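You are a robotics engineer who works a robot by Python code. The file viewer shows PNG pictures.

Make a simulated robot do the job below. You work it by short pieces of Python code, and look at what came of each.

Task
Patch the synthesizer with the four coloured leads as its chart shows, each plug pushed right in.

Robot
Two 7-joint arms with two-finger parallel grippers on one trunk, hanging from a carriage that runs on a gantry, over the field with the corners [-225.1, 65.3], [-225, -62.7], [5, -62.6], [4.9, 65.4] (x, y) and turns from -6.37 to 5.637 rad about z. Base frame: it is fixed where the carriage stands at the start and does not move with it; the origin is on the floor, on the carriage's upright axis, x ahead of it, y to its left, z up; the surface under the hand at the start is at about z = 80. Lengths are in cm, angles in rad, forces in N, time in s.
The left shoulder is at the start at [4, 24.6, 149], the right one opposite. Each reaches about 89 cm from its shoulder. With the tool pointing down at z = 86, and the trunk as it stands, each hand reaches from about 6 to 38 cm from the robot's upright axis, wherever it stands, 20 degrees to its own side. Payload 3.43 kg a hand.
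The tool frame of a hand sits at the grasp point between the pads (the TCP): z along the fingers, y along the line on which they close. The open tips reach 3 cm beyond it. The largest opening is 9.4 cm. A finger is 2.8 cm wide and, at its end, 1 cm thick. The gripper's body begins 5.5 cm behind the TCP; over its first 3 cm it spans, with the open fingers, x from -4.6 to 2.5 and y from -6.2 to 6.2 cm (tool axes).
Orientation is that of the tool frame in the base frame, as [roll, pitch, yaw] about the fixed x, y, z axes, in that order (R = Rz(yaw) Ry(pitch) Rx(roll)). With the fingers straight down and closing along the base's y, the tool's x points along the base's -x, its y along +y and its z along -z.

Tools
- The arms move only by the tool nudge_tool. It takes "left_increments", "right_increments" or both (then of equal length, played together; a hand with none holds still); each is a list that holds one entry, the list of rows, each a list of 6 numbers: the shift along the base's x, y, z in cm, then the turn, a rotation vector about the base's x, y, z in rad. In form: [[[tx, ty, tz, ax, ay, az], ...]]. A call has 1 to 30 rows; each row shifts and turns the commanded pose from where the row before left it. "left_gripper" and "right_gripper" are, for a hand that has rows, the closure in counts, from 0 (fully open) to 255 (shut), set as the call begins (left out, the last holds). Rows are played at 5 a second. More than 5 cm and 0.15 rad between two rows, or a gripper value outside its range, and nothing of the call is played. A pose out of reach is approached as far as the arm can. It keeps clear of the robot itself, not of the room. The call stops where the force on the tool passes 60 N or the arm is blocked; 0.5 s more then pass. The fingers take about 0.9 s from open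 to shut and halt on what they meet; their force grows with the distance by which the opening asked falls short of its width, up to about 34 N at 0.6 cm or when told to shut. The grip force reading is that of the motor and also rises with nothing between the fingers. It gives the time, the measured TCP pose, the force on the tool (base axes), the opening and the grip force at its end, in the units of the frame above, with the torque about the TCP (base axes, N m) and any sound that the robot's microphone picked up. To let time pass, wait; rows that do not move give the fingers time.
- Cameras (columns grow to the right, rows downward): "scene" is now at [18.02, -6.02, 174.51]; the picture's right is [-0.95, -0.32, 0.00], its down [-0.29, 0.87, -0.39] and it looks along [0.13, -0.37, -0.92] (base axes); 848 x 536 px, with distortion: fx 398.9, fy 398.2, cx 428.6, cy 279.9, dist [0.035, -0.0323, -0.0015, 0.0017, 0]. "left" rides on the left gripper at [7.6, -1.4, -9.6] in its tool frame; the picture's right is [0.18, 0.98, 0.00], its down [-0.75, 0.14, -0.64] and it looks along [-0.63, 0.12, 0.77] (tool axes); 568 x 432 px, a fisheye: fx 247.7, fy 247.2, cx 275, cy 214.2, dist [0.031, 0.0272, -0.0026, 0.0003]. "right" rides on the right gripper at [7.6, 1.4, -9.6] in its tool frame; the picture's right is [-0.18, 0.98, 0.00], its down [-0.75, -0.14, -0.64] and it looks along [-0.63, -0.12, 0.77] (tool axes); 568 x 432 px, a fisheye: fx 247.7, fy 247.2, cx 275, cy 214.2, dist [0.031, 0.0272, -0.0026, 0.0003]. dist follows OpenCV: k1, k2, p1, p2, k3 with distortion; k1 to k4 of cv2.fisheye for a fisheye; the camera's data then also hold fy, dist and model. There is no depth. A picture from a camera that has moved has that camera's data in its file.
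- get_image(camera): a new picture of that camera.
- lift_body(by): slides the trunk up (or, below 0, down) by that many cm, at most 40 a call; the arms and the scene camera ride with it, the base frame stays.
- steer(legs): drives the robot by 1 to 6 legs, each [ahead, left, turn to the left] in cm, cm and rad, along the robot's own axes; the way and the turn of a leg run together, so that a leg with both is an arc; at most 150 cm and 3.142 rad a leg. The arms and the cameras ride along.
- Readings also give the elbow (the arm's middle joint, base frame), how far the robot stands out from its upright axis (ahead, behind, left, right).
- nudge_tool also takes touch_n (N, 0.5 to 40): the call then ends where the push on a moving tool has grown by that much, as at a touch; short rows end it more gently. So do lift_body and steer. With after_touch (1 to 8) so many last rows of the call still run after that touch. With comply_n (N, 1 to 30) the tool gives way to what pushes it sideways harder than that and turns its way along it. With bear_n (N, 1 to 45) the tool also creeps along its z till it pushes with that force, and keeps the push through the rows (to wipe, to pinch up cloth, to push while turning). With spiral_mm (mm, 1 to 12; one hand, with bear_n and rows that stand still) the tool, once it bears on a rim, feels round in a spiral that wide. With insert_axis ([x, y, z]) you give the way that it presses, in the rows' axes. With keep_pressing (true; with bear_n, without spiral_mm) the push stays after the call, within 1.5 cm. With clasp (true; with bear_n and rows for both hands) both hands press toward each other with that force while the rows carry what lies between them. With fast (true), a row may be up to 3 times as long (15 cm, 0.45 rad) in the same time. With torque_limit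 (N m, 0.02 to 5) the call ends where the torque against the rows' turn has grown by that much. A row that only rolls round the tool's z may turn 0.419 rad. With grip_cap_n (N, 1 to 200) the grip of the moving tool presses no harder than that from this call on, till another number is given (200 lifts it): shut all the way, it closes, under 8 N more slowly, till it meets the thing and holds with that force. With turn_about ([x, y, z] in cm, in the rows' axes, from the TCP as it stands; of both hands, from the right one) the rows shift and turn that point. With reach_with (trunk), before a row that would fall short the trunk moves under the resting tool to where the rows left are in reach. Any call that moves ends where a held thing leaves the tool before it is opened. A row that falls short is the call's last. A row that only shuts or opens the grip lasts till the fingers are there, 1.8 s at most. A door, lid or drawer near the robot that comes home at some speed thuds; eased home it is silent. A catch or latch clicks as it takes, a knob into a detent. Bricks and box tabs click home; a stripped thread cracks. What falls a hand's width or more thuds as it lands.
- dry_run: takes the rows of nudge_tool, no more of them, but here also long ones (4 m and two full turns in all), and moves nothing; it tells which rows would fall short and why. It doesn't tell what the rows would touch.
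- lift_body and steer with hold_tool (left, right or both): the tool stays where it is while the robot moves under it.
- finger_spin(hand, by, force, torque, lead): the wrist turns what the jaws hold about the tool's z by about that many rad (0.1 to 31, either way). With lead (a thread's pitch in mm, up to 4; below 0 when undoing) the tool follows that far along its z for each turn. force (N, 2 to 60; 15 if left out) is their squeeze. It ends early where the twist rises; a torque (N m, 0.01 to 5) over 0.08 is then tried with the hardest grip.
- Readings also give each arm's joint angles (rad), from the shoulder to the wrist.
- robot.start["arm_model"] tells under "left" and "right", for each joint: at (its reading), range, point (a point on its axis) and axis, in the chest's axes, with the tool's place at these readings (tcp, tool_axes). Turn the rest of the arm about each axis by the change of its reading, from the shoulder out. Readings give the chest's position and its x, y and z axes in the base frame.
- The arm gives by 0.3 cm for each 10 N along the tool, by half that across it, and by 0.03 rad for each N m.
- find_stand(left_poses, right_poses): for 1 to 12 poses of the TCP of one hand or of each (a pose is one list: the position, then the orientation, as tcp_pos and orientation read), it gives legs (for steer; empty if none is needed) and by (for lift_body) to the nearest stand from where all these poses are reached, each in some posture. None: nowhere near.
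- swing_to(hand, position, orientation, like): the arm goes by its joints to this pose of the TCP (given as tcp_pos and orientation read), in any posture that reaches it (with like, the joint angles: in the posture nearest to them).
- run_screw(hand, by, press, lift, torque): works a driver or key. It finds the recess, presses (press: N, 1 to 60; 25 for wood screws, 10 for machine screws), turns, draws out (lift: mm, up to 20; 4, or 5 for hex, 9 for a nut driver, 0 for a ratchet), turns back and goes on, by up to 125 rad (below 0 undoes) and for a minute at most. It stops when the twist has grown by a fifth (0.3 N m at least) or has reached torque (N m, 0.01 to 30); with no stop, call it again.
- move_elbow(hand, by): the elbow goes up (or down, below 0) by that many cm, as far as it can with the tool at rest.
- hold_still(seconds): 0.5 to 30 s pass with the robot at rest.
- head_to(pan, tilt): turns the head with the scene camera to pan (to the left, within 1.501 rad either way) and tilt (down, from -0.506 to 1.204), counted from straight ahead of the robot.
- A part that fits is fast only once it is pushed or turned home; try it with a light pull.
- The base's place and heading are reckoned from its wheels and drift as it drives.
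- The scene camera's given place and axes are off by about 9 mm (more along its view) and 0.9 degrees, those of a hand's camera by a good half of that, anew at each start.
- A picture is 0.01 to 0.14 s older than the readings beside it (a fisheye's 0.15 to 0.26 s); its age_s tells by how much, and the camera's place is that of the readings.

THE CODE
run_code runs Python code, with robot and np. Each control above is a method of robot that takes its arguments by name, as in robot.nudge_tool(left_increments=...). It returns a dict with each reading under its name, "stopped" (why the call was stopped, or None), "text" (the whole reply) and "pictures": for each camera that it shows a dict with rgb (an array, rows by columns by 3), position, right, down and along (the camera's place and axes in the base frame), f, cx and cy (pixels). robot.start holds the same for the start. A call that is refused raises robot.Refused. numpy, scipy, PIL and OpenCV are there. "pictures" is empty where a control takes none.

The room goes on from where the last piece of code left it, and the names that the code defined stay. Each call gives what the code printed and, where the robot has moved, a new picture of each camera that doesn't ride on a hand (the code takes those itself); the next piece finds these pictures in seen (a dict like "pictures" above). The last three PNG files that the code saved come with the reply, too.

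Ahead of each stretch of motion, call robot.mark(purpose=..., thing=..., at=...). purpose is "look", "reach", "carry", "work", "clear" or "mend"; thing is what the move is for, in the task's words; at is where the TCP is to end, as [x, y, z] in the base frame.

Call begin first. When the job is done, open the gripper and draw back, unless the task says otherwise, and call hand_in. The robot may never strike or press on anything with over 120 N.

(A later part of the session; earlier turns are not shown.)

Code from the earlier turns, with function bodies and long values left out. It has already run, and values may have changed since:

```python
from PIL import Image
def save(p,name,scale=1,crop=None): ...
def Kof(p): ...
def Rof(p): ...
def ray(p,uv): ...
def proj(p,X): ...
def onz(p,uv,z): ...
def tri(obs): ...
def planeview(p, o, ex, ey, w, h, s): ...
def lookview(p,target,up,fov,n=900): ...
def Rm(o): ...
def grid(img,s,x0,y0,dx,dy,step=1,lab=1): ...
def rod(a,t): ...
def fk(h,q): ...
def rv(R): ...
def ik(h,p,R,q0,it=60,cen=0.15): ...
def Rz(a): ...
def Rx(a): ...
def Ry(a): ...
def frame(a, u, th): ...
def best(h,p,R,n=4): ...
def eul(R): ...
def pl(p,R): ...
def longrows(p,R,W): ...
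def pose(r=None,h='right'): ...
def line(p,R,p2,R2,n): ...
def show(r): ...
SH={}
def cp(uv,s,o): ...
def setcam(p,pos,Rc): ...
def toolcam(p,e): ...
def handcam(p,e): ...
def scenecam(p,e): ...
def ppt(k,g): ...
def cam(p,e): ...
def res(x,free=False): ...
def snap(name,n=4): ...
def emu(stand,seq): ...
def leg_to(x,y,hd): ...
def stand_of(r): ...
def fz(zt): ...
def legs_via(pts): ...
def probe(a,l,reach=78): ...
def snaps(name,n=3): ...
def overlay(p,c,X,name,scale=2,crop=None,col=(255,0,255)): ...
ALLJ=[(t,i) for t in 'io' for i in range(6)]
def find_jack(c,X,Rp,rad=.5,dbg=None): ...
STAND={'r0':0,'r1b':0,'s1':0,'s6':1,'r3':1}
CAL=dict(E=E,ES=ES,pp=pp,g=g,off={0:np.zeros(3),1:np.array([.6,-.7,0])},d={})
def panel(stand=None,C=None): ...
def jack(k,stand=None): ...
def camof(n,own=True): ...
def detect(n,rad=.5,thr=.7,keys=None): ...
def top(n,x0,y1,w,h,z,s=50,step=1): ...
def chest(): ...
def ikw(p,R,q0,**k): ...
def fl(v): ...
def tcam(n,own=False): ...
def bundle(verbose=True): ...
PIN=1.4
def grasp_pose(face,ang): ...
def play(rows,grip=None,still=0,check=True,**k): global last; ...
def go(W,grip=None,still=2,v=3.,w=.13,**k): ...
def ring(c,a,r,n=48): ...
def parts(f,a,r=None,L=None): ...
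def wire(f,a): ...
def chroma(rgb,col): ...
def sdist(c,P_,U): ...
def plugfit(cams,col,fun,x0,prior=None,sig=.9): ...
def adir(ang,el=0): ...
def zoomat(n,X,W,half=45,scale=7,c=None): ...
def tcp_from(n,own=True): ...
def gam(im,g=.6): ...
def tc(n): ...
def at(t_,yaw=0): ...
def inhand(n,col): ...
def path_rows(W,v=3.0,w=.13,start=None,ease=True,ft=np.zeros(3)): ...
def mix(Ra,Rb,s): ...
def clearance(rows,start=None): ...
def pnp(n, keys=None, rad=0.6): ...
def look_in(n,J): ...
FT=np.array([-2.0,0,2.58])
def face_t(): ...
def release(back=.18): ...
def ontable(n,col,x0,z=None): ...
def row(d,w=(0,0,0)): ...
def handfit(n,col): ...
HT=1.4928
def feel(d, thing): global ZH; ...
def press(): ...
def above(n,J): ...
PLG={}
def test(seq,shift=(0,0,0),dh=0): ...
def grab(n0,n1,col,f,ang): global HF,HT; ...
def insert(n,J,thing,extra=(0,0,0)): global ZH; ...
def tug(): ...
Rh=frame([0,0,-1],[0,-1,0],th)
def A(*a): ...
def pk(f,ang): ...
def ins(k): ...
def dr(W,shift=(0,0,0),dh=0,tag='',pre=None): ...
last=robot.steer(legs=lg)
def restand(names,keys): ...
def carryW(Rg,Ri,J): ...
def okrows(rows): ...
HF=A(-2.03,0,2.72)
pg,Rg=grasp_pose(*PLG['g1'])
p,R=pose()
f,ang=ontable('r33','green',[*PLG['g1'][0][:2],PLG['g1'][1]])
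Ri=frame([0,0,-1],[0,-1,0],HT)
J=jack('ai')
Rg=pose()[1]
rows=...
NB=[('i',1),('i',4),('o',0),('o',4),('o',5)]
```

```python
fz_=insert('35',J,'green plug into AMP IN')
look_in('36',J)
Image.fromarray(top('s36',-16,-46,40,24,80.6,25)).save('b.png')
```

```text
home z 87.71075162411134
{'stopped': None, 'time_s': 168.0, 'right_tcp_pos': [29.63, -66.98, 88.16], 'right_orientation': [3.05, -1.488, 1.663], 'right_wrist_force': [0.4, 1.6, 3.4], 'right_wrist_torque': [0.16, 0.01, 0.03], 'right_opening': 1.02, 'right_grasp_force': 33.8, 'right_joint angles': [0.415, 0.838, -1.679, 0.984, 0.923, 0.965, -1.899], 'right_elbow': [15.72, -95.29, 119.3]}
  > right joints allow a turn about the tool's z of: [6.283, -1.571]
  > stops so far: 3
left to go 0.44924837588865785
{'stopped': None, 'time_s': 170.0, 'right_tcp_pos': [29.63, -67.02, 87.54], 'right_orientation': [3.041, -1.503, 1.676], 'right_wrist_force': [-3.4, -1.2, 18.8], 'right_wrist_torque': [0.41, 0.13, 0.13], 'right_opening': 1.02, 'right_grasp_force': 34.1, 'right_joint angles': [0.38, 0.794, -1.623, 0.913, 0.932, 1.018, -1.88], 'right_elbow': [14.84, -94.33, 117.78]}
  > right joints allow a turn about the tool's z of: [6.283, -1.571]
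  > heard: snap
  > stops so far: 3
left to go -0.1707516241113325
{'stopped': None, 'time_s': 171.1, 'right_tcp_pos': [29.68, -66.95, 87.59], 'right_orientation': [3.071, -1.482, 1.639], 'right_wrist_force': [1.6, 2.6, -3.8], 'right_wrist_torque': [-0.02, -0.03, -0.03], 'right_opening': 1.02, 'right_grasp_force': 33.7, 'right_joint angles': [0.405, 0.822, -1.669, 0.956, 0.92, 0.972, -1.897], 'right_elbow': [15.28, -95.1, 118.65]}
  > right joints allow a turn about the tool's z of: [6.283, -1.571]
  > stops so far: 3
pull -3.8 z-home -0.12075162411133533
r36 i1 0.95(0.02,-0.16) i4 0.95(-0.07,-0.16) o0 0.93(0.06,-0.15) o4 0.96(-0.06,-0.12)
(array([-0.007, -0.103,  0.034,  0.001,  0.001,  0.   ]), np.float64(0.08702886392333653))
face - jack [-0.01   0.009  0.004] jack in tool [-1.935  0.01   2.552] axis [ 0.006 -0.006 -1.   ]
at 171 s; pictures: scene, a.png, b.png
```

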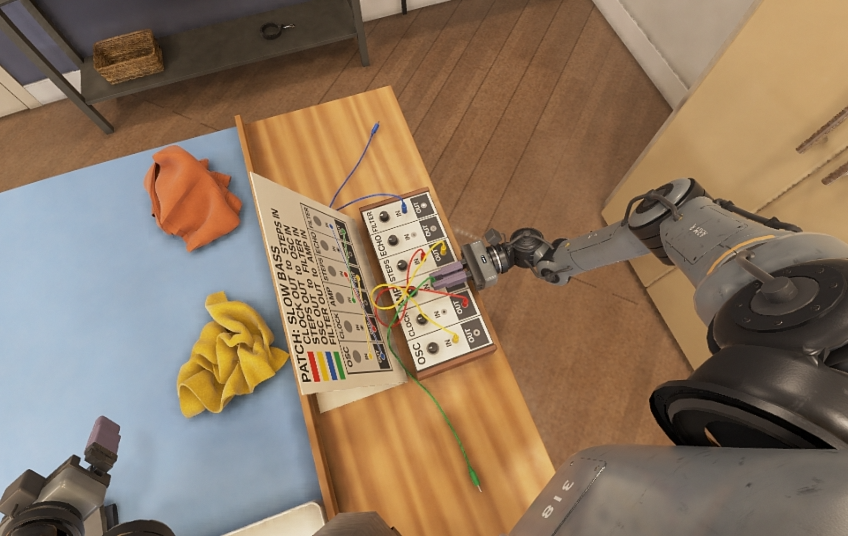

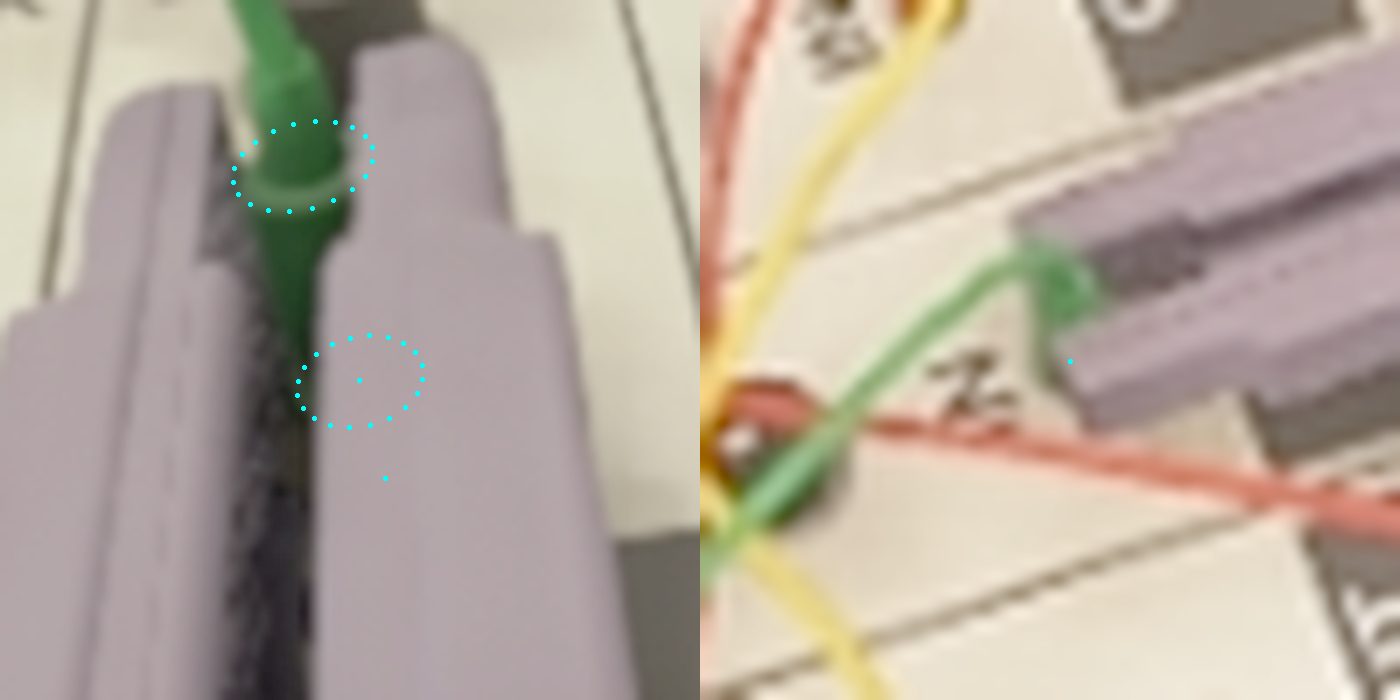

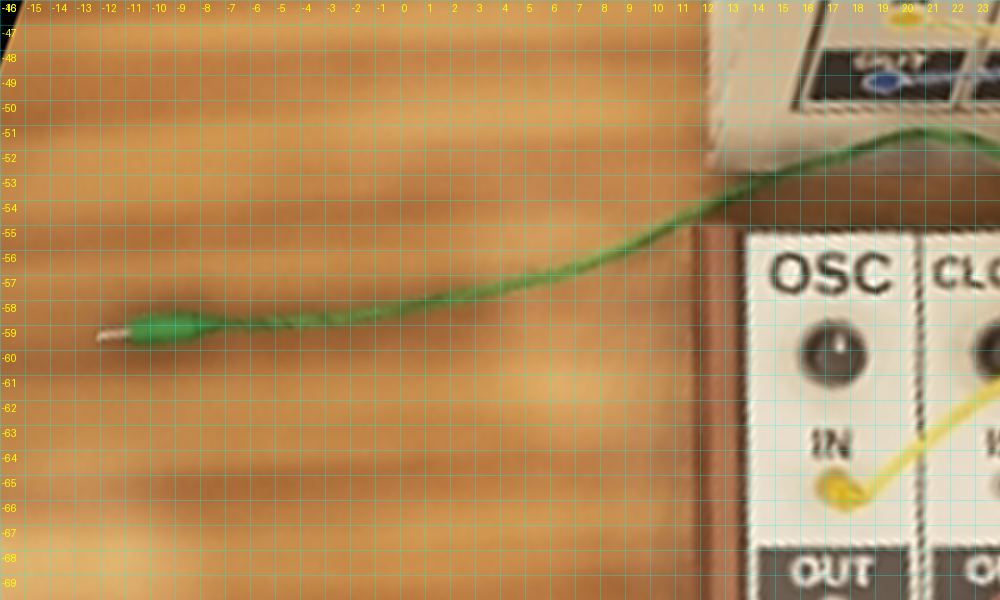

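```python
PLG['g2']=ontable('s36','green',[-10.8,-59.3,-1.48]); 
c=camof('s23'); A_,B_=onz(c,[(364,181),(359.5,195)],80.6); print(A_,B_)
PLG['b2']=ontable('s23','blue',[A_[0],A_[1],np.arctan2(A_[0]-B_[0],B_[1]-A_[1])]); STAND['s23']=1
p,R=pose(); pg,Rg=grasp_pose(*PLG['g2'])
for zm,sm in [(92,.75),(93,.6),(91,.85)]:
    W=[(p+[0,-3,.7],R),(p+[-1.5,-9,3.5],R),([16,-79,93.5],mix(R,Rg,.3)),([1,-70,zm],mix(R,Rg,sm)),(pg+[1,-1.5,5],Rg),(pg+[0,0,2.2],Rg)]
    rows=path_rows(W,3.3,.125); o=okrows(rows+[row([0,0,-1.1])]*2); print(o,len(rows),clearance(rows))
    if o: break
WC=[([-6,-60,89],mix(Rg,Rh,.15)),([7,-63,97],mix(Rg,Rh,.6)),([25,-68,98.5],Rz(-.3)@Rh)]
pre=W+[(pg,Rg)]+[(A(*a)-b@FT,b) for a,b in WC]
for sh,dh in [((22.4,-3.7,0),.3),((22.4,0,0),0)]:
    dr(ins('fo')+pk(*PLG['b2'])+ins('oo'),sh,dh,pre=pre,tag=len(pre))
```

```text
plug [-10.738 -59.261  -1.472] 0.062241454601979516
[ 80.989 -67.282  80.6  ] [ 77.854 -64.329  80.6  ]
plug [ 80.631 -66.644   0.864] 0.06085511139382557
True 22 [0.3, 1.3, 2.8, 4.0, 5.0, 5.9, 6.6, 6.9, 7.0, 6.7, 6.5, 6.1, 5.8, 6.0, 7.0, 8.6, 10.5, 12.8, 15.1, 17.2, 17.6, 17.5]
10 (22.4, -3.7, 0) 0.3 unsupported operand type(s) for -: 'list' and 'list'
10 (22.4, 0, 0) 0 unsupported operand type(s) for -: 'list' and 'list'
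at 171 s; pictures: scene
```

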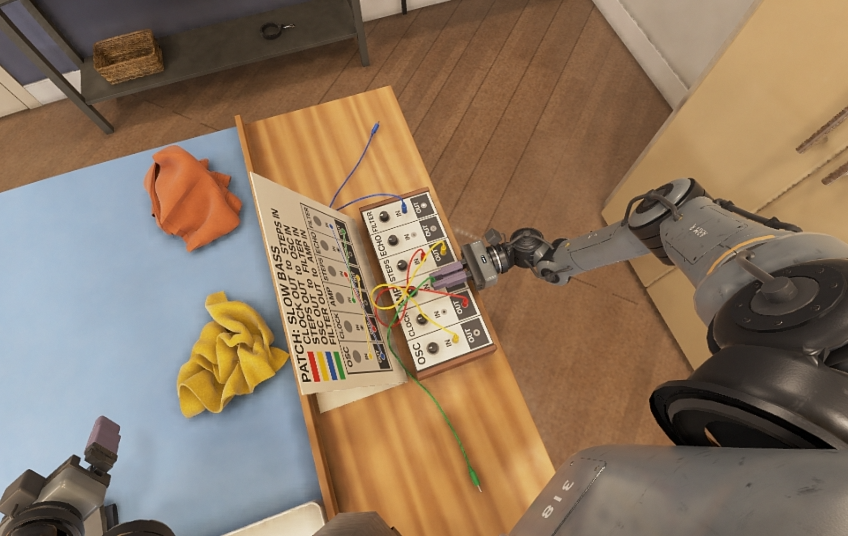

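```python
release(.08)
robot.mark(purpose='reach',thing='green lead, second plug',at=fl(pg))
play(path_rows(W,3.3,.125),still=2)
snap('r37'); f,ang=ontable('r37','green',[*PLG['g2'][0][:2],PLG['g2'][1]])
Image.fromarray(gam(zoomat('r37',f,wire(f,adir(ang)),half=60))).save('b.png')
```

```text
{'stopped': None, 'time_s': 173.2, 'right_tcp_pos': [29.51, -67.01, 87.59], 'right_orientation': [3.069, -1.483, 1.643], 'right_wrist_force': [-0.6, -0.5, 0.5], 'right_wrist_torque': [0.02, -0.02, 0.0], 'right_opening': 2.92, 'right_grasp_force': 0.0, 'right_joint angles': [0.401, 0.819, -1.663, 0.951, 0.922, 0.977, -1.895], 'right_elbow': [15.61, -95.11, 118.74]}
  > right joints allow a turn about the tool's z of: [6.283, -1.571]
  > stops so far: 3
{'stopped': None, 'time_s': 178.2, 'right_tcp_pos': [-8.5, -59.21, 85.26], 'right_orientation': [3.139, 0.091, 0.094], 'right_wrist_force': [-0.2, 1.4, -1.1], 'right_wrist_torque': [0.0, 0.0, 0.0], 'right_opening': 2.92, 'right_grasp_force': 0.1, 'right_joint angles': [-0.339, 0.456, -0.991, 1.998, -0.335, -1.45, -1.389], 'right_elbow': [-5.68, -94.05, 111.81]}
  > right joints allow a turn about the tool's z of: [4.887, -3.84]
  > stops so far: 3
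plug [-10.646 -59.32   -1.466] 0.08354647788950474
at 178 s; pictures: scene, b.png
```

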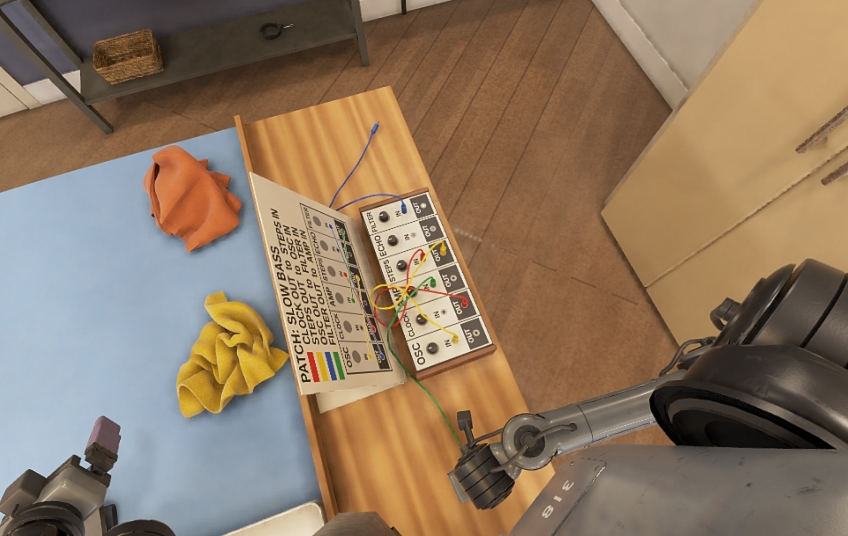

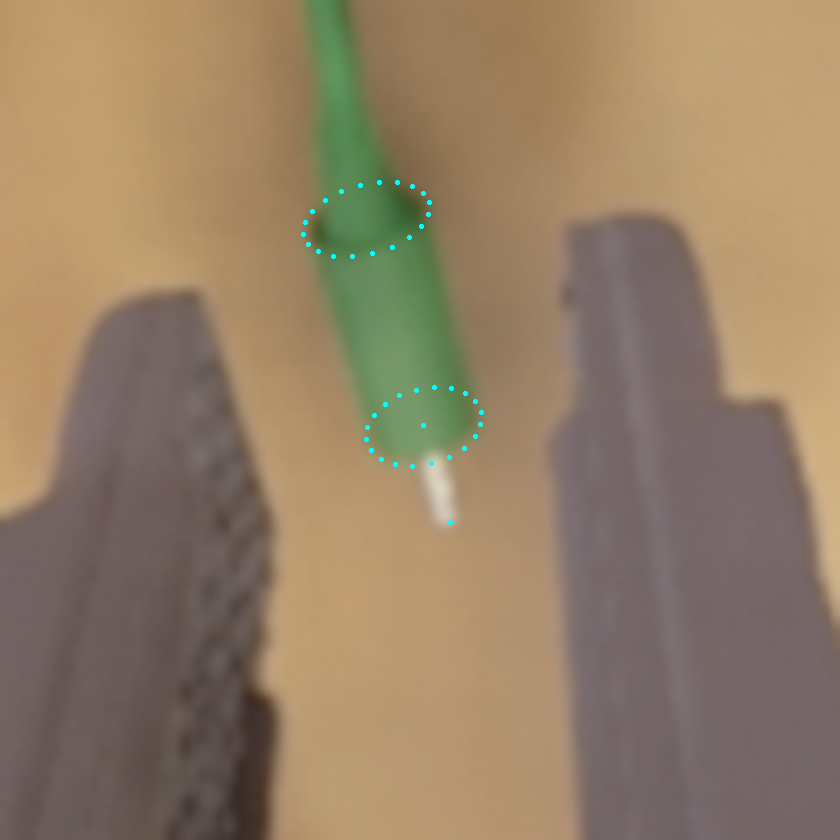

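```python
ok=grab('r37','r38','green',f,ang)
def longrows(p,R,W):
    rows=[]
    for p2,R2 in W:
        p2=np.array(p2,float); rows.append(fl(np.r_[p2-p,rv(R2@R.T)])); p,R=p2,R2
    return rows
Ri=frame([0,0,-1],[0,-1,0],HT); Rg=pose()[1]
for sh,dh in [((22.2,-3.5,0),.3),((22.2,0,0),0),((22.2,-3.5,0),.15)]:
    Re=Rz(-dh)@Ri
    WC=[([-6,-60,89],mix(Rg,Re,.15)),([7,-63,97],mix(Rg,Re,.6)),([25,-68,98.5],Re)]
    pre=[(A(*a)-b@HF,b) for a,b in WC]; print(okrows(path_rows(WC,2.8,.11,ft=HF)))
    dr(ins('fo')+pk(*PLG['b2'])+ins('oo'),sh,dh,pre=pre,tag=len(pre))
```

```text
{'stopped': "stopped in row 11 (right hand): the force on the tool changed by as much as was asked; the commanded pose now lies on the row's line, as far along as the tool got", 'time_s': 180.9, 'right_tcp_pos': [-8.36, -58.82, 83.21], 'right_orientation': [-3.14, 0.082, 0.104], 'right_wrist_force': [-0.8, 0.2, 0.7], 'right_wrist_torque': [-0.02, -0.01, -0.01], 'right_opening': 2.92, 'right_grasp_force': 0.0, 'right_joint angles': [-0.278, 0.463, -1.051, 1.929, -0.318, -1.393, -1.363], 'right_elbow': [-4.13, -93.14, 111.16]}
  > right joints allow a turn about the tool's z of: [4.014, -3.665]
  > stops so far: 3
  > stopped in row 11 (right hand): the force on the tool changed by as much as was asked; the commanded pose now lies on the row's line, as far along as the tool got
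in hand [-2.215  0.001  2.58 ] 1.4887808961878328 0.006841881721150487 0.08137293533256275
{'stopped': None, 'time_s': 181.8, 'right_tcp_pos': [-8.36, -58.83, 83.21], 'right_orientation': [3.141, 0.082, 0.104], 'right_wrist_force': [0.2, 0.8, 0.0], 'right_wrist_torque': [-0.02, 0.03, -0.03], 'right_opening': 1.04, 'right_grasp_force': 34.7, 'right_joint angles': [-0.278, 0.463, -1.051, 1.927, -0.318, -1.393, -1.363], 'right_elbow': [-4.13, -93.14, 111.16]}
  > right joints allow a turn about the tool's z of: [4.014, -3.665]
  > stops so far: 3
False
3 (22.2, -3.5, 0) 0.3 : row 2, 3, 4, 5, 6, 7, 8, 9, 10, 11, 12 (row 2: the arm would meet the robot's body; short by 2.8 cm and 0.157 rad
True
3 (22.2, 0, 0) 0 : row 7, 8, 9 (row 7: joint 3 at its end; short by 0.4 cm and 0.017 rad
False
3 (22.2, -3.5, 0) 0.15 : row 8 (row 8: joint 3 at its end; short by 3.0 cm and 0.0 rad
at 182 s; pictures: scene, a.png
```

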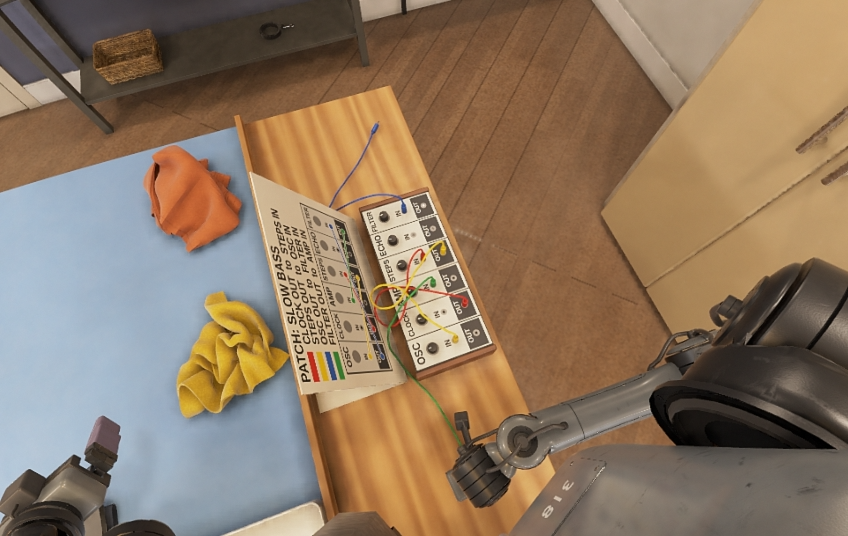

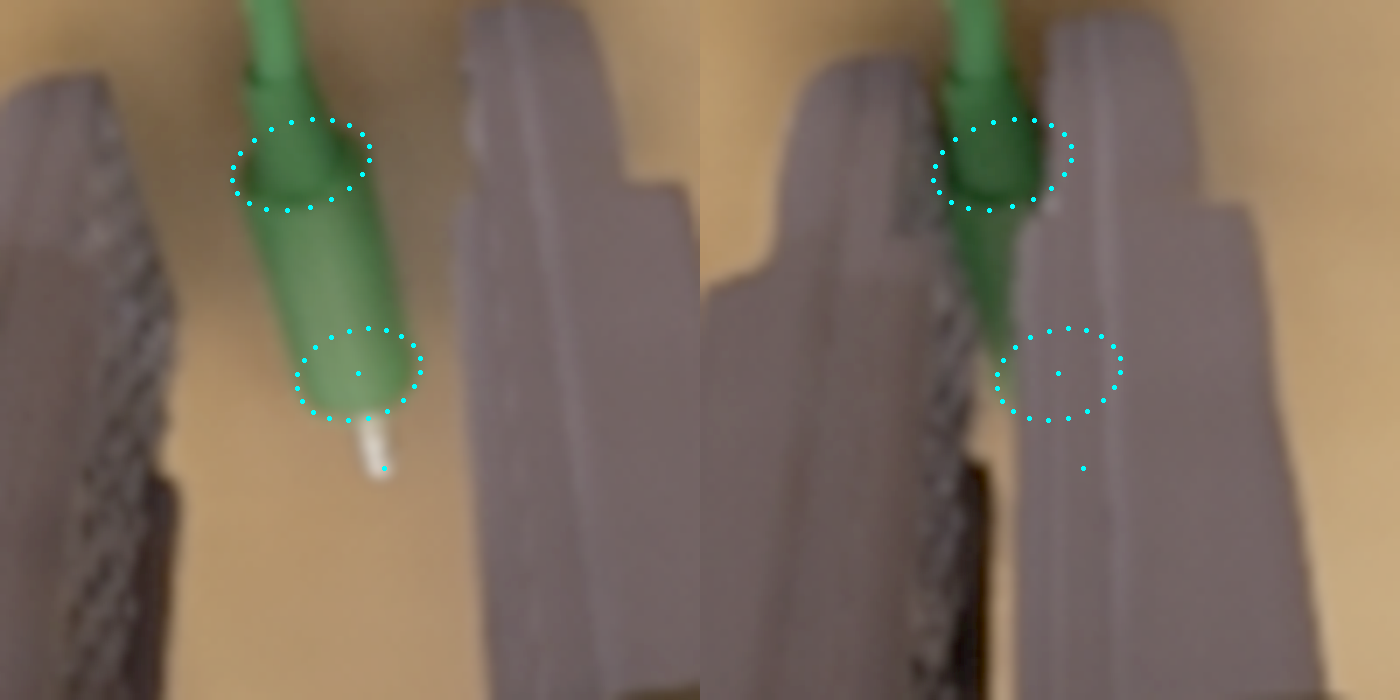

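```python
WC=[([-6,-60,89],mix(Rg,Ri,.15)),([7,-63,97],mix(Rg,Ri,.6)),([25,-68,98.5],Ri)]
pre=[(A(*a)-b@HF,b) for a,b in WC]
pb,Rb=grasp_pose(*PLG['b2'])
WB=[((64,-73,95),mix(Rh,Rb,.55)),(pb+[0,0,4],Rb),(pb,Rb),(pb+[-3,0,8],mix(Rb,Rh,.15)),((60,-66,100),mix(Rb,Rh,.6)),((40,-66,101),Rh),((18,-69,99),Rh)]+ins('oo')[1:]
for sh,dh in [((22.2,-3.5,0),.3),((22.2,0,0),.3),((22.2,-3.5,0),.45),((22.2,0,0),.45),((22.2,-3.5,0),.6)]:
    dr(ins('fo')+WB,sh,dh,pre=pre,tag=len(pre))
```

```text
3 (22.2, -3.5, 0) 0.3 every row is in reach
3 (22.2, 0, 0) 0.3 every row is in reach
3 (22.2, -3.5, 0) 0.45 every row is in reach
3 (22.2, 0, 0) 0.45 every row is in reach
3 (22.2, -3.5, 0) 0.6 : row 8, 9, 10 (row 8: joint 1 at its end; short by 8.3 cm and 0.349 rad
at 182 s; pictures: scene
```

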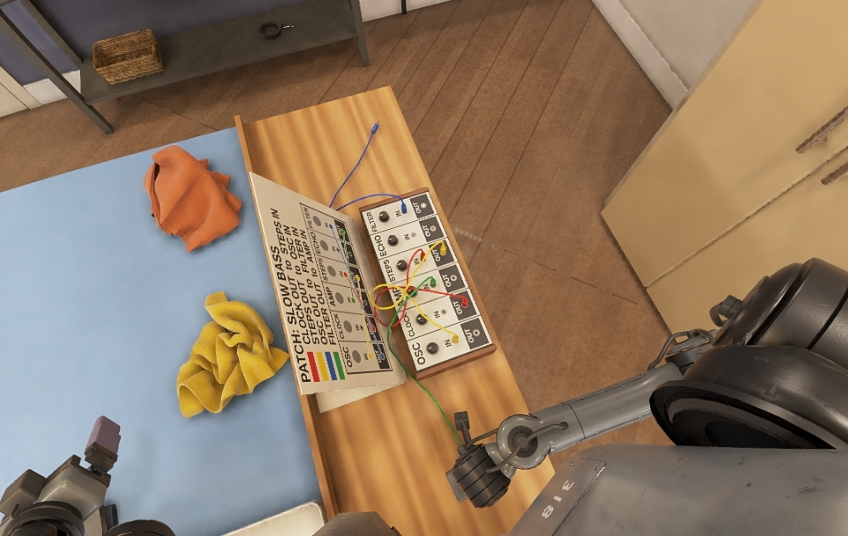

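```python
J=jack('fo')
robot.mark(purpose='carry',thing='green plug to FILTER OUT',at=fl(J-Ri@HF))
play(path_rows(WC,2.8,.11,ft=HF))
if not last['stopped'] and np.linalg.norm(last['right_wrist_force'])<3:
    last=robot.steer(legs=legs_via([(4.3,-61.6,.77)])); show(last); print(last['robot x, y, heading'])
cur=3; CAL['off'][3]=CAL['off'][2].copy()
snap('r39'); snaps('s39'); overlay(SH['r39'],camof('r39'),[jack(k) for k in ALLJ],'b.png',2.)
restand(['s39'],[('i',1),('i',4),('o',0),('o',2),('o',4),('o',5)])
```

```text
{'stopped': None, 'time_s': 187.7, 'right_tcp_pos': [25.07, -70.58, 100.78], 'right_orientation': [-3.106, -1.488, 1.537], 'right_wrist_force': [1.2, 0.4, -0.3], 'right_wrist_torque': [0.02, -0.01, 0.0], 'right_opening': 1.04, 'right_grasp_force': 33.8, 'right_joint angles': [0.55, 1.318, -1.784, 1.698, 0.689, 0.817, -2.171], 'right_elbow': [15.76, -105.07, 132.16]}
  > right joints allow a turn about the tool's z of: [5.411, -0.873]
  > stops so far: 3
{'stopped': None, 'time_s': 190.0, 'right_tcp_pos': [49.03, -59.57, 100.68], 'right_orientation': [-3.128, -1.491, 1.872], 'right_wrist_force': [0.1, -0.5, 0.1], 'right_wrist_torque': [-0.03, 0.03, 0.02], 'right_opening': 1.04, 'right_grasp_force': 33.8, 'right_joint angles': [0.55, 1.316, -1.784, 1.7, 0.688, 0.813, -2.173], 'right_elbow': [50.61, -95.44, 131.87]}
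  > stops so far: 3
[4.85, -61.89, 0.774]
s39 i1 0.94(0.00,-0.06) i4 0.97(0.02,-0.08) o0 0.87(0.00,-0.08) o2 0.95(0.01,-0.09) o4 0.93(0.03,-0.10) o5 0.94(0.03,-0.08)
s39 i1 0.93(-0.01,0.02) i4 0.98(0.00,0.00) o0 0.87(-0.01,-0.01) o2 0.95(-0.00,-0.01) o4 0.92(0.02,-0.01) o5 0.94(0.02,0.00)
off [ 0.041 -0.273  0.002] 0.11261726818332818
at 190 s; pictures: scene, b.png
```

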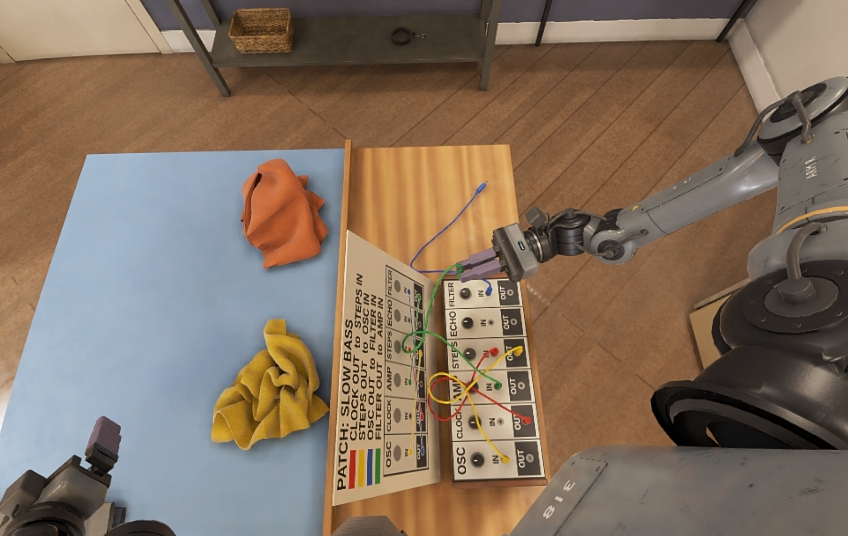

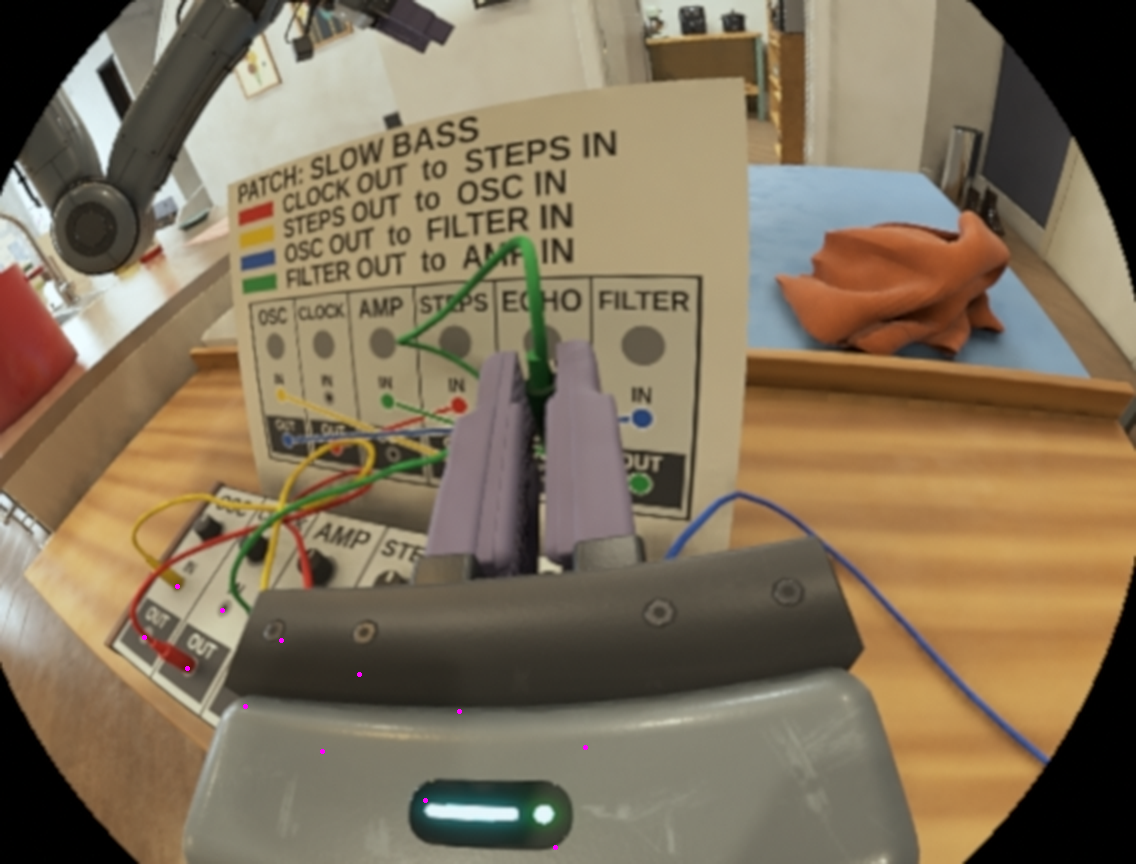

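```python
J=jack('fo'); R=pose()[1]
W=[([48.8,-66.5,97.5],mix(R,Ri,.7)),(J+[0,0,8],Ri),(J+[0,0,PIN+.9],Ri)]
play(path_rows(W,2.5,.11,ft=HF),still=2)
NB=[('i',1),('i',4),('o',0),('o',2),('o',4)]; SK=NB
look_in('40',J); overlay(SH['r40'],camof('r40'),[jack(k) for k in ALLJ]+[jack(('b',6)),jack(('b',5))],'b.png',2.); Image.fromarray(above('40',J)).save('c.png')
```

```text
{'stopped': None, 'time_s': 192.3, 'right_tcp_pos': [49.46, -72.0, 90.31], 'right_orientation': [3.123, -1.491, 1.588], 'right_wrist_force': [-1.1, 0.7, -0.5], 'right_wrist_torque': [0.01, 0.0, -0.01], 'right_opening': 1.04, 'right_grasp_force': 33.9, 'right_joint angles': [-0.087, 1.042, -1.421, 1.169, 1.264, 0.838, -1.854], 'right_elbow': [43.24, -97.31, 122.23]}
  > right joints allow a turn about the tool's z of: [6.283, -1.222]
  > stops so far: 3
r40 i1 0.97(-0.13,0.47) i4 0.97(0.07,0.43) o0 0.44(-0.29,0.01) o2 0.90(-0.04,0.40) o4 0.96(0.07,0.40)
(array([-0.104,  0.272, -0.084, -0.002, -0.001, -0.001]), np.float64(0.09822140672284263))
face - jack [-0.038 -0.175  2.342] jack in tool [-4.534  0.036  2.951] axis [ 0.001 -0.002 -1.   ]
s40 i1 0.94(-0.01,0.02) i4 0.98(0.01,0.01) o0 0.87(-0.01,-0.00) o2 0.95(-0.00,-0.01) o4 0.93(0.02,-0.00)
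(array([ 0.01 ,  0.006,  0.037, -0.   ,  0.   , -0.   ]), np.float64(0.08539507142302229))
at 193 s; pictures: scene, a.png, b.png, c.png
```

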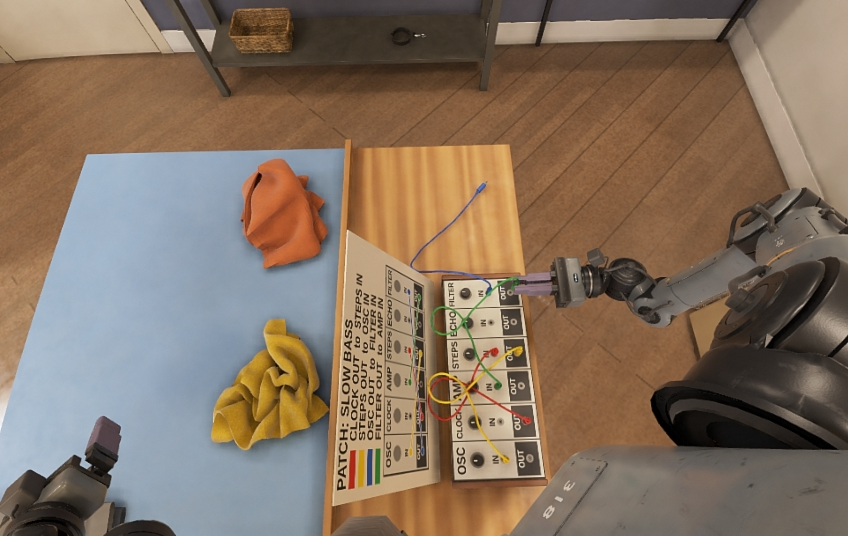

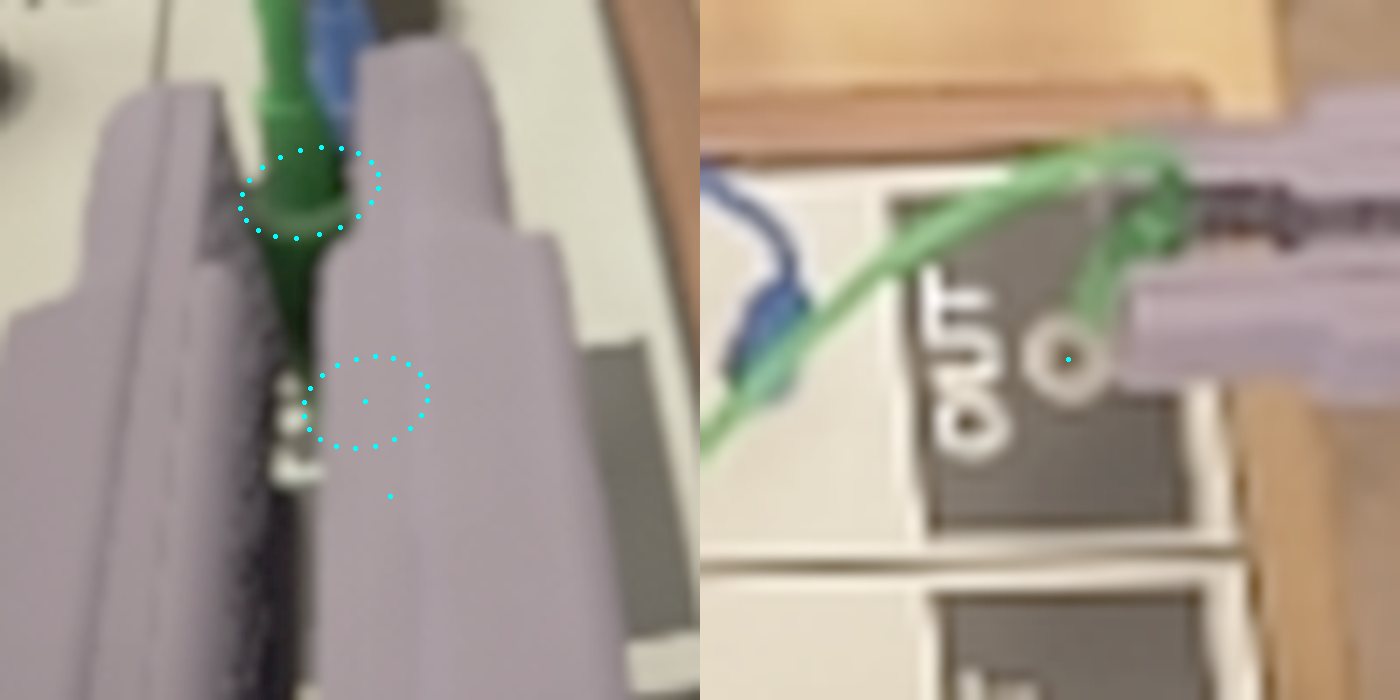

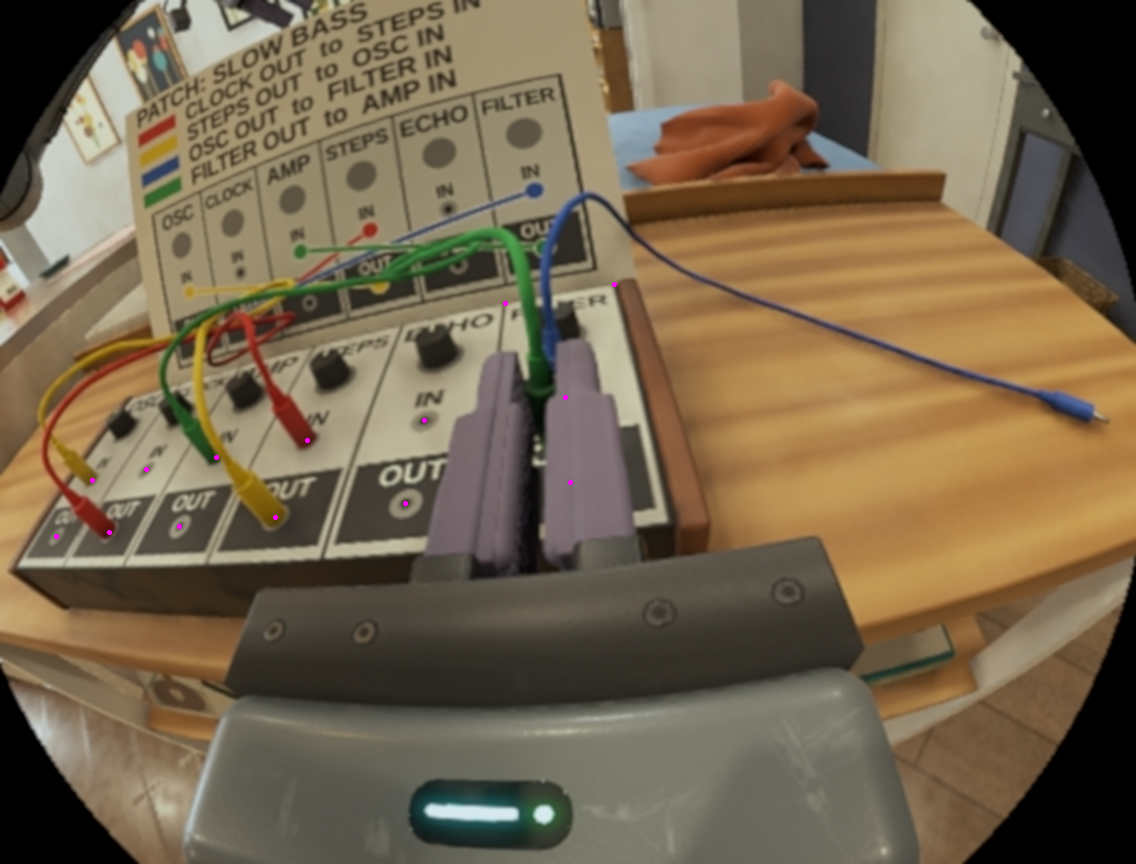

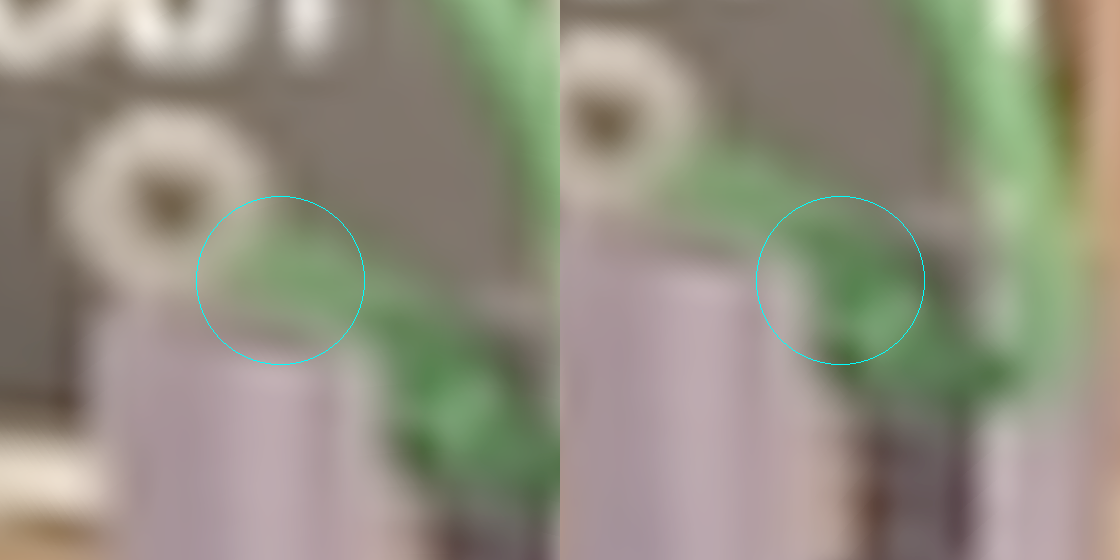

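```python
fz_=insert('40',J,'green plug into FILTER OUT')
look_in('41',J)
PLG['b2']=ontable('s41','blue',[*PLG['b2'][0][:2],PLG['b2'][1]])
```

```text
home z 87.96812677801998
{'stopped': None, 'time_s': 194.9, 'right_tcp_pos': [49.44, -71.73, 88.56], 'right_orientation': [-3.126, -1.495, 1.556], 'right_wrist_force': [-1.5, 0.1, 4.4], 'right_wrist_torque': [0.13, 0.08, 0.05], 'right_opening': 1.04, 'right_grasp_force': 33.5, 'right_joint angles': [-0.133, 0.962, -1.309, 1.07, 1.225, 0.915, -1.84], 'right_elbow': [41.44, -96.55, 120.17]}
  > right joints allow a turn about the tool's z of: [6.283, -1.222]
  > stops so far: 3
left to go 0.5918732219800233
{'stopped': "stopped in row 9 (right hand): the force on the tool changed by as much as was asked; the commanded pose now lies on the row's line, as far along as the tool got", 'time_s': 197.3, 'right_tcp_pos': [49.47, -71.68, 87.82], 'right_orientation': [3.115, -1.508, 1.603], 'right_wrist_force': [-0.5, -2.2, 0.1], 'right_wrist_torque': [-0.04, 0.0, -0.01], 'right_opening': 1.04, 'right_grasp_force': 33.8, 'right_joint angles': [-0.143, 0.916, -1.265, 1.004, 1.239, 0.962, -1.81], 'right_elbow': [40.52, -95.87, 119.11]}
  > right joints allow a turn about the tool's z of: [6.283, -1.222]
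  > heard: snap
  > stops so far: 3
  > stopped in row 9 (right hand): the force on the tool changed by as much as was asked; the commanded pose now lies on the row's line, as far along as the tool got
left to go -0.14812677801998575
{'stopped': None, 'time_s': 198.2, 'right_tcp_pos': [49.46, -71.66, 87.83], 'right_orientation': [3.113, -1.503, 1.603], 'right_wrist_force': [1.3, -1.4, -4.8], 'right_wrist_torque': [-0.15, 0.02, -0.03], 'right_opening': 1.04, 'right_grasp_force': 34.0, 'right_joint angles': [-0.141, 0.922, -1.272, 1.011, 1.236, 0.955, -1.815], 'right_elbow': [40.55, -95.95, 119.14]}
  > right joints allow a turn about the tool's z of: [6.283, -1.222]
  > stops so far: 3
pull -4.8 z-home -0.13812677801998063
r41 i1 0.96(-0.20,0.41) i4 0.97(-0.08,0.36) o0 0.45(-0.32,-0.00) o2 0.81(-0.13,0.34) o4 0.95(-0.06,0.33)
(array([ 0.046,  0.19 , -0.145, -0.002, -0.001, -0.001]), np.float64(0.16076696797921386))
face - jack [ 0.008  0.015 -0.029] jack in tool [-2.187 -0.008  2.563] axis [ 0.003  0.011 -1.   ]
plug [ 80.721 -66.78    0.875] 0.05727884333304912
at 198 s; pictures: scene, a.png
```

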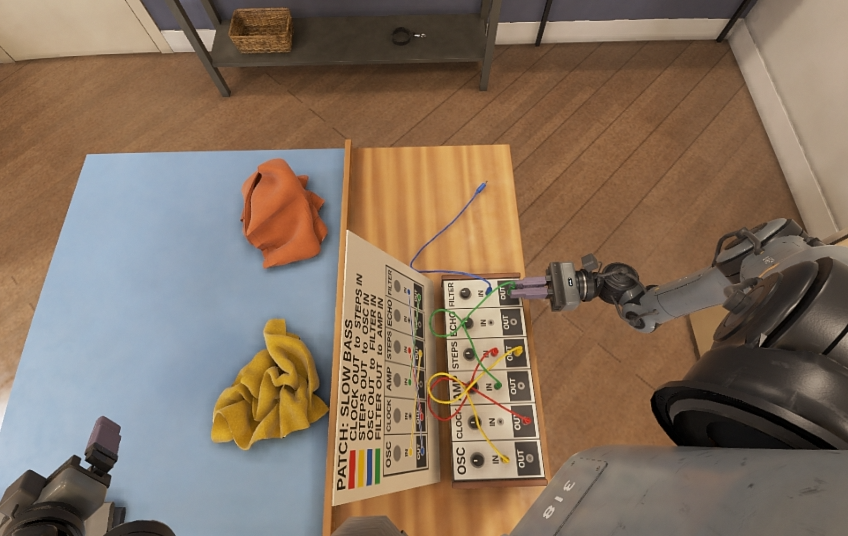

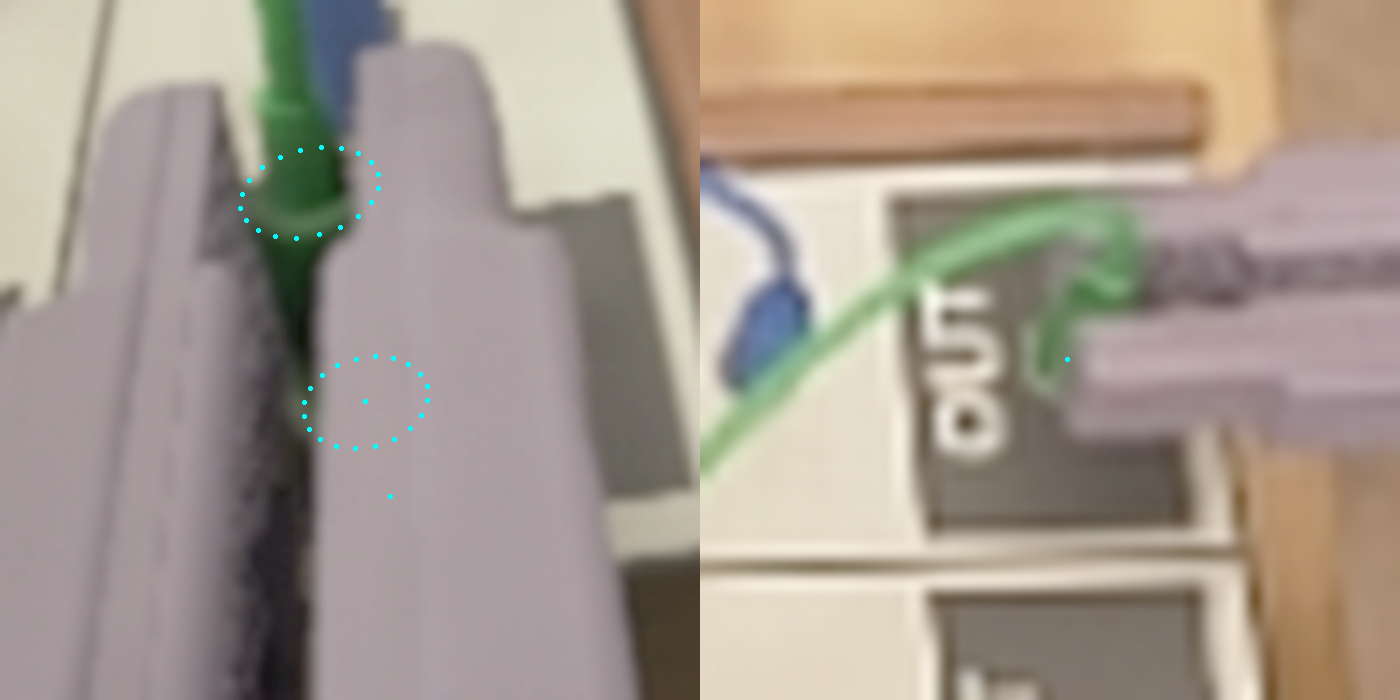

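```python
release(.1)
p,R=pose(); pg,Rg=grasp_pose(*PLG['b2']); J=jack('oo')
def carryB(Rg,Ri,J): return [([76,-65,88],mix(Rg,Ri,.15)),([60,-63,97],mix(Rg,Ri,.6)),([42,-65,98],mix(Rg,Ri,.9)),([25,-70,96.5],Ri),([17,-70.3,93],Ri),(J+[0,0,PIN+.9],Ri)]
o=False
for zm,sm,zl in [(94,.55,6),(92,.7,5),(96,.4,7),(92,.4,4)]:
    W=[(p+[0,-2.8,.7],R),(p+[5,-4.5,4.5],mix(R,Rg,.08)),([67,-73,zm],mix(R,Rg,sm)),(pg+[-1.5,-1,zl],mix(R,Rg,.97)),(pg+[0,0,2.2],Rg)]
    rows=path_rows(W,3.2,.12); o=okrows(rows+[row([0,0,-1.2])]*2); print(o,len(rows),clearance(rows))
    o=o and dr([(pg,Rg)]+[(A(*a)-b@FT,b) for a,b in carryB(Rg,Rh,J)]+ins('oo')[1:],pre=W)
    if o: break
if o:
    robot.mark(purpose='reach',thing='blue lead, second plug',at=fl(pg))
    play(rows,still=2)
    snap('r42'); f,ang=ontable('r42','blue',[*PLG['b2'][0][:2],PLG['b2'][1]])
    Image.fromarray(gam(zoomat('r42',f,wire(f,adir(ang)),half=60))).save('b.png')
```

```text
{'stopped': None, 'time_s': 199.0, 'right_tcp_pos': [49.51, -71.71, 87.75], 'right_orientation': [3.077, -1.508, 1.638], 'right_wrist_force': [1.0, -0.3, -0.2], 'right_wrist_torque': [-0.03, 0.02, -0.01], 'right_opening': 2.94, 'right_grasp_force': 0.1, 'right_joint angles': [-0.141, 0.916, -1.267, 1.004, 1.239, 0.96, -1.812], 'right_elbow': [40.49, -96.05, 119.15]}
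  > right joints allow a turn about the tool's z of: [6.283, -1.222]
  > stops so far: 3
True 19 [0.5, 1.8, 4.0, 4.7, 5.2, 6.1, 7.3, 8.7, 10.1, 11.4, 12.6, 14.0, 15.3, 16.8, 18.3, 18.8, 19.4, 19.5, 19.5]
 (0, 0, 0) 0 every row is in reach
{'stopped': None, 'time_s': 203.3, 'right_tcp_pos': [79.15, -65.43, 85.5], 'right_orientation': [-3.138, 0.088, 2.443], 'right_wrist_force': [-1.0, -0.6, -0.9], 'right_wrist_torque': [0.01, 0.02, -0.02], 'right_opening': 2.94, 'right_grasp_force': 0.1, 'right_joint angles': [1.159, 0.703, -2.119, 0.67, -0.78, 0.281, -3.03], 'right_elbow': [56.35, -73.51, 129.35]}
  > right joints allow a turn about the tool's z of: [6.283, -0.175]
  > stops so far: 3
plug [ 80.874 -66.865   0.855] 0.06523811128322218
at 203 s; pictures: scene, b.png
```

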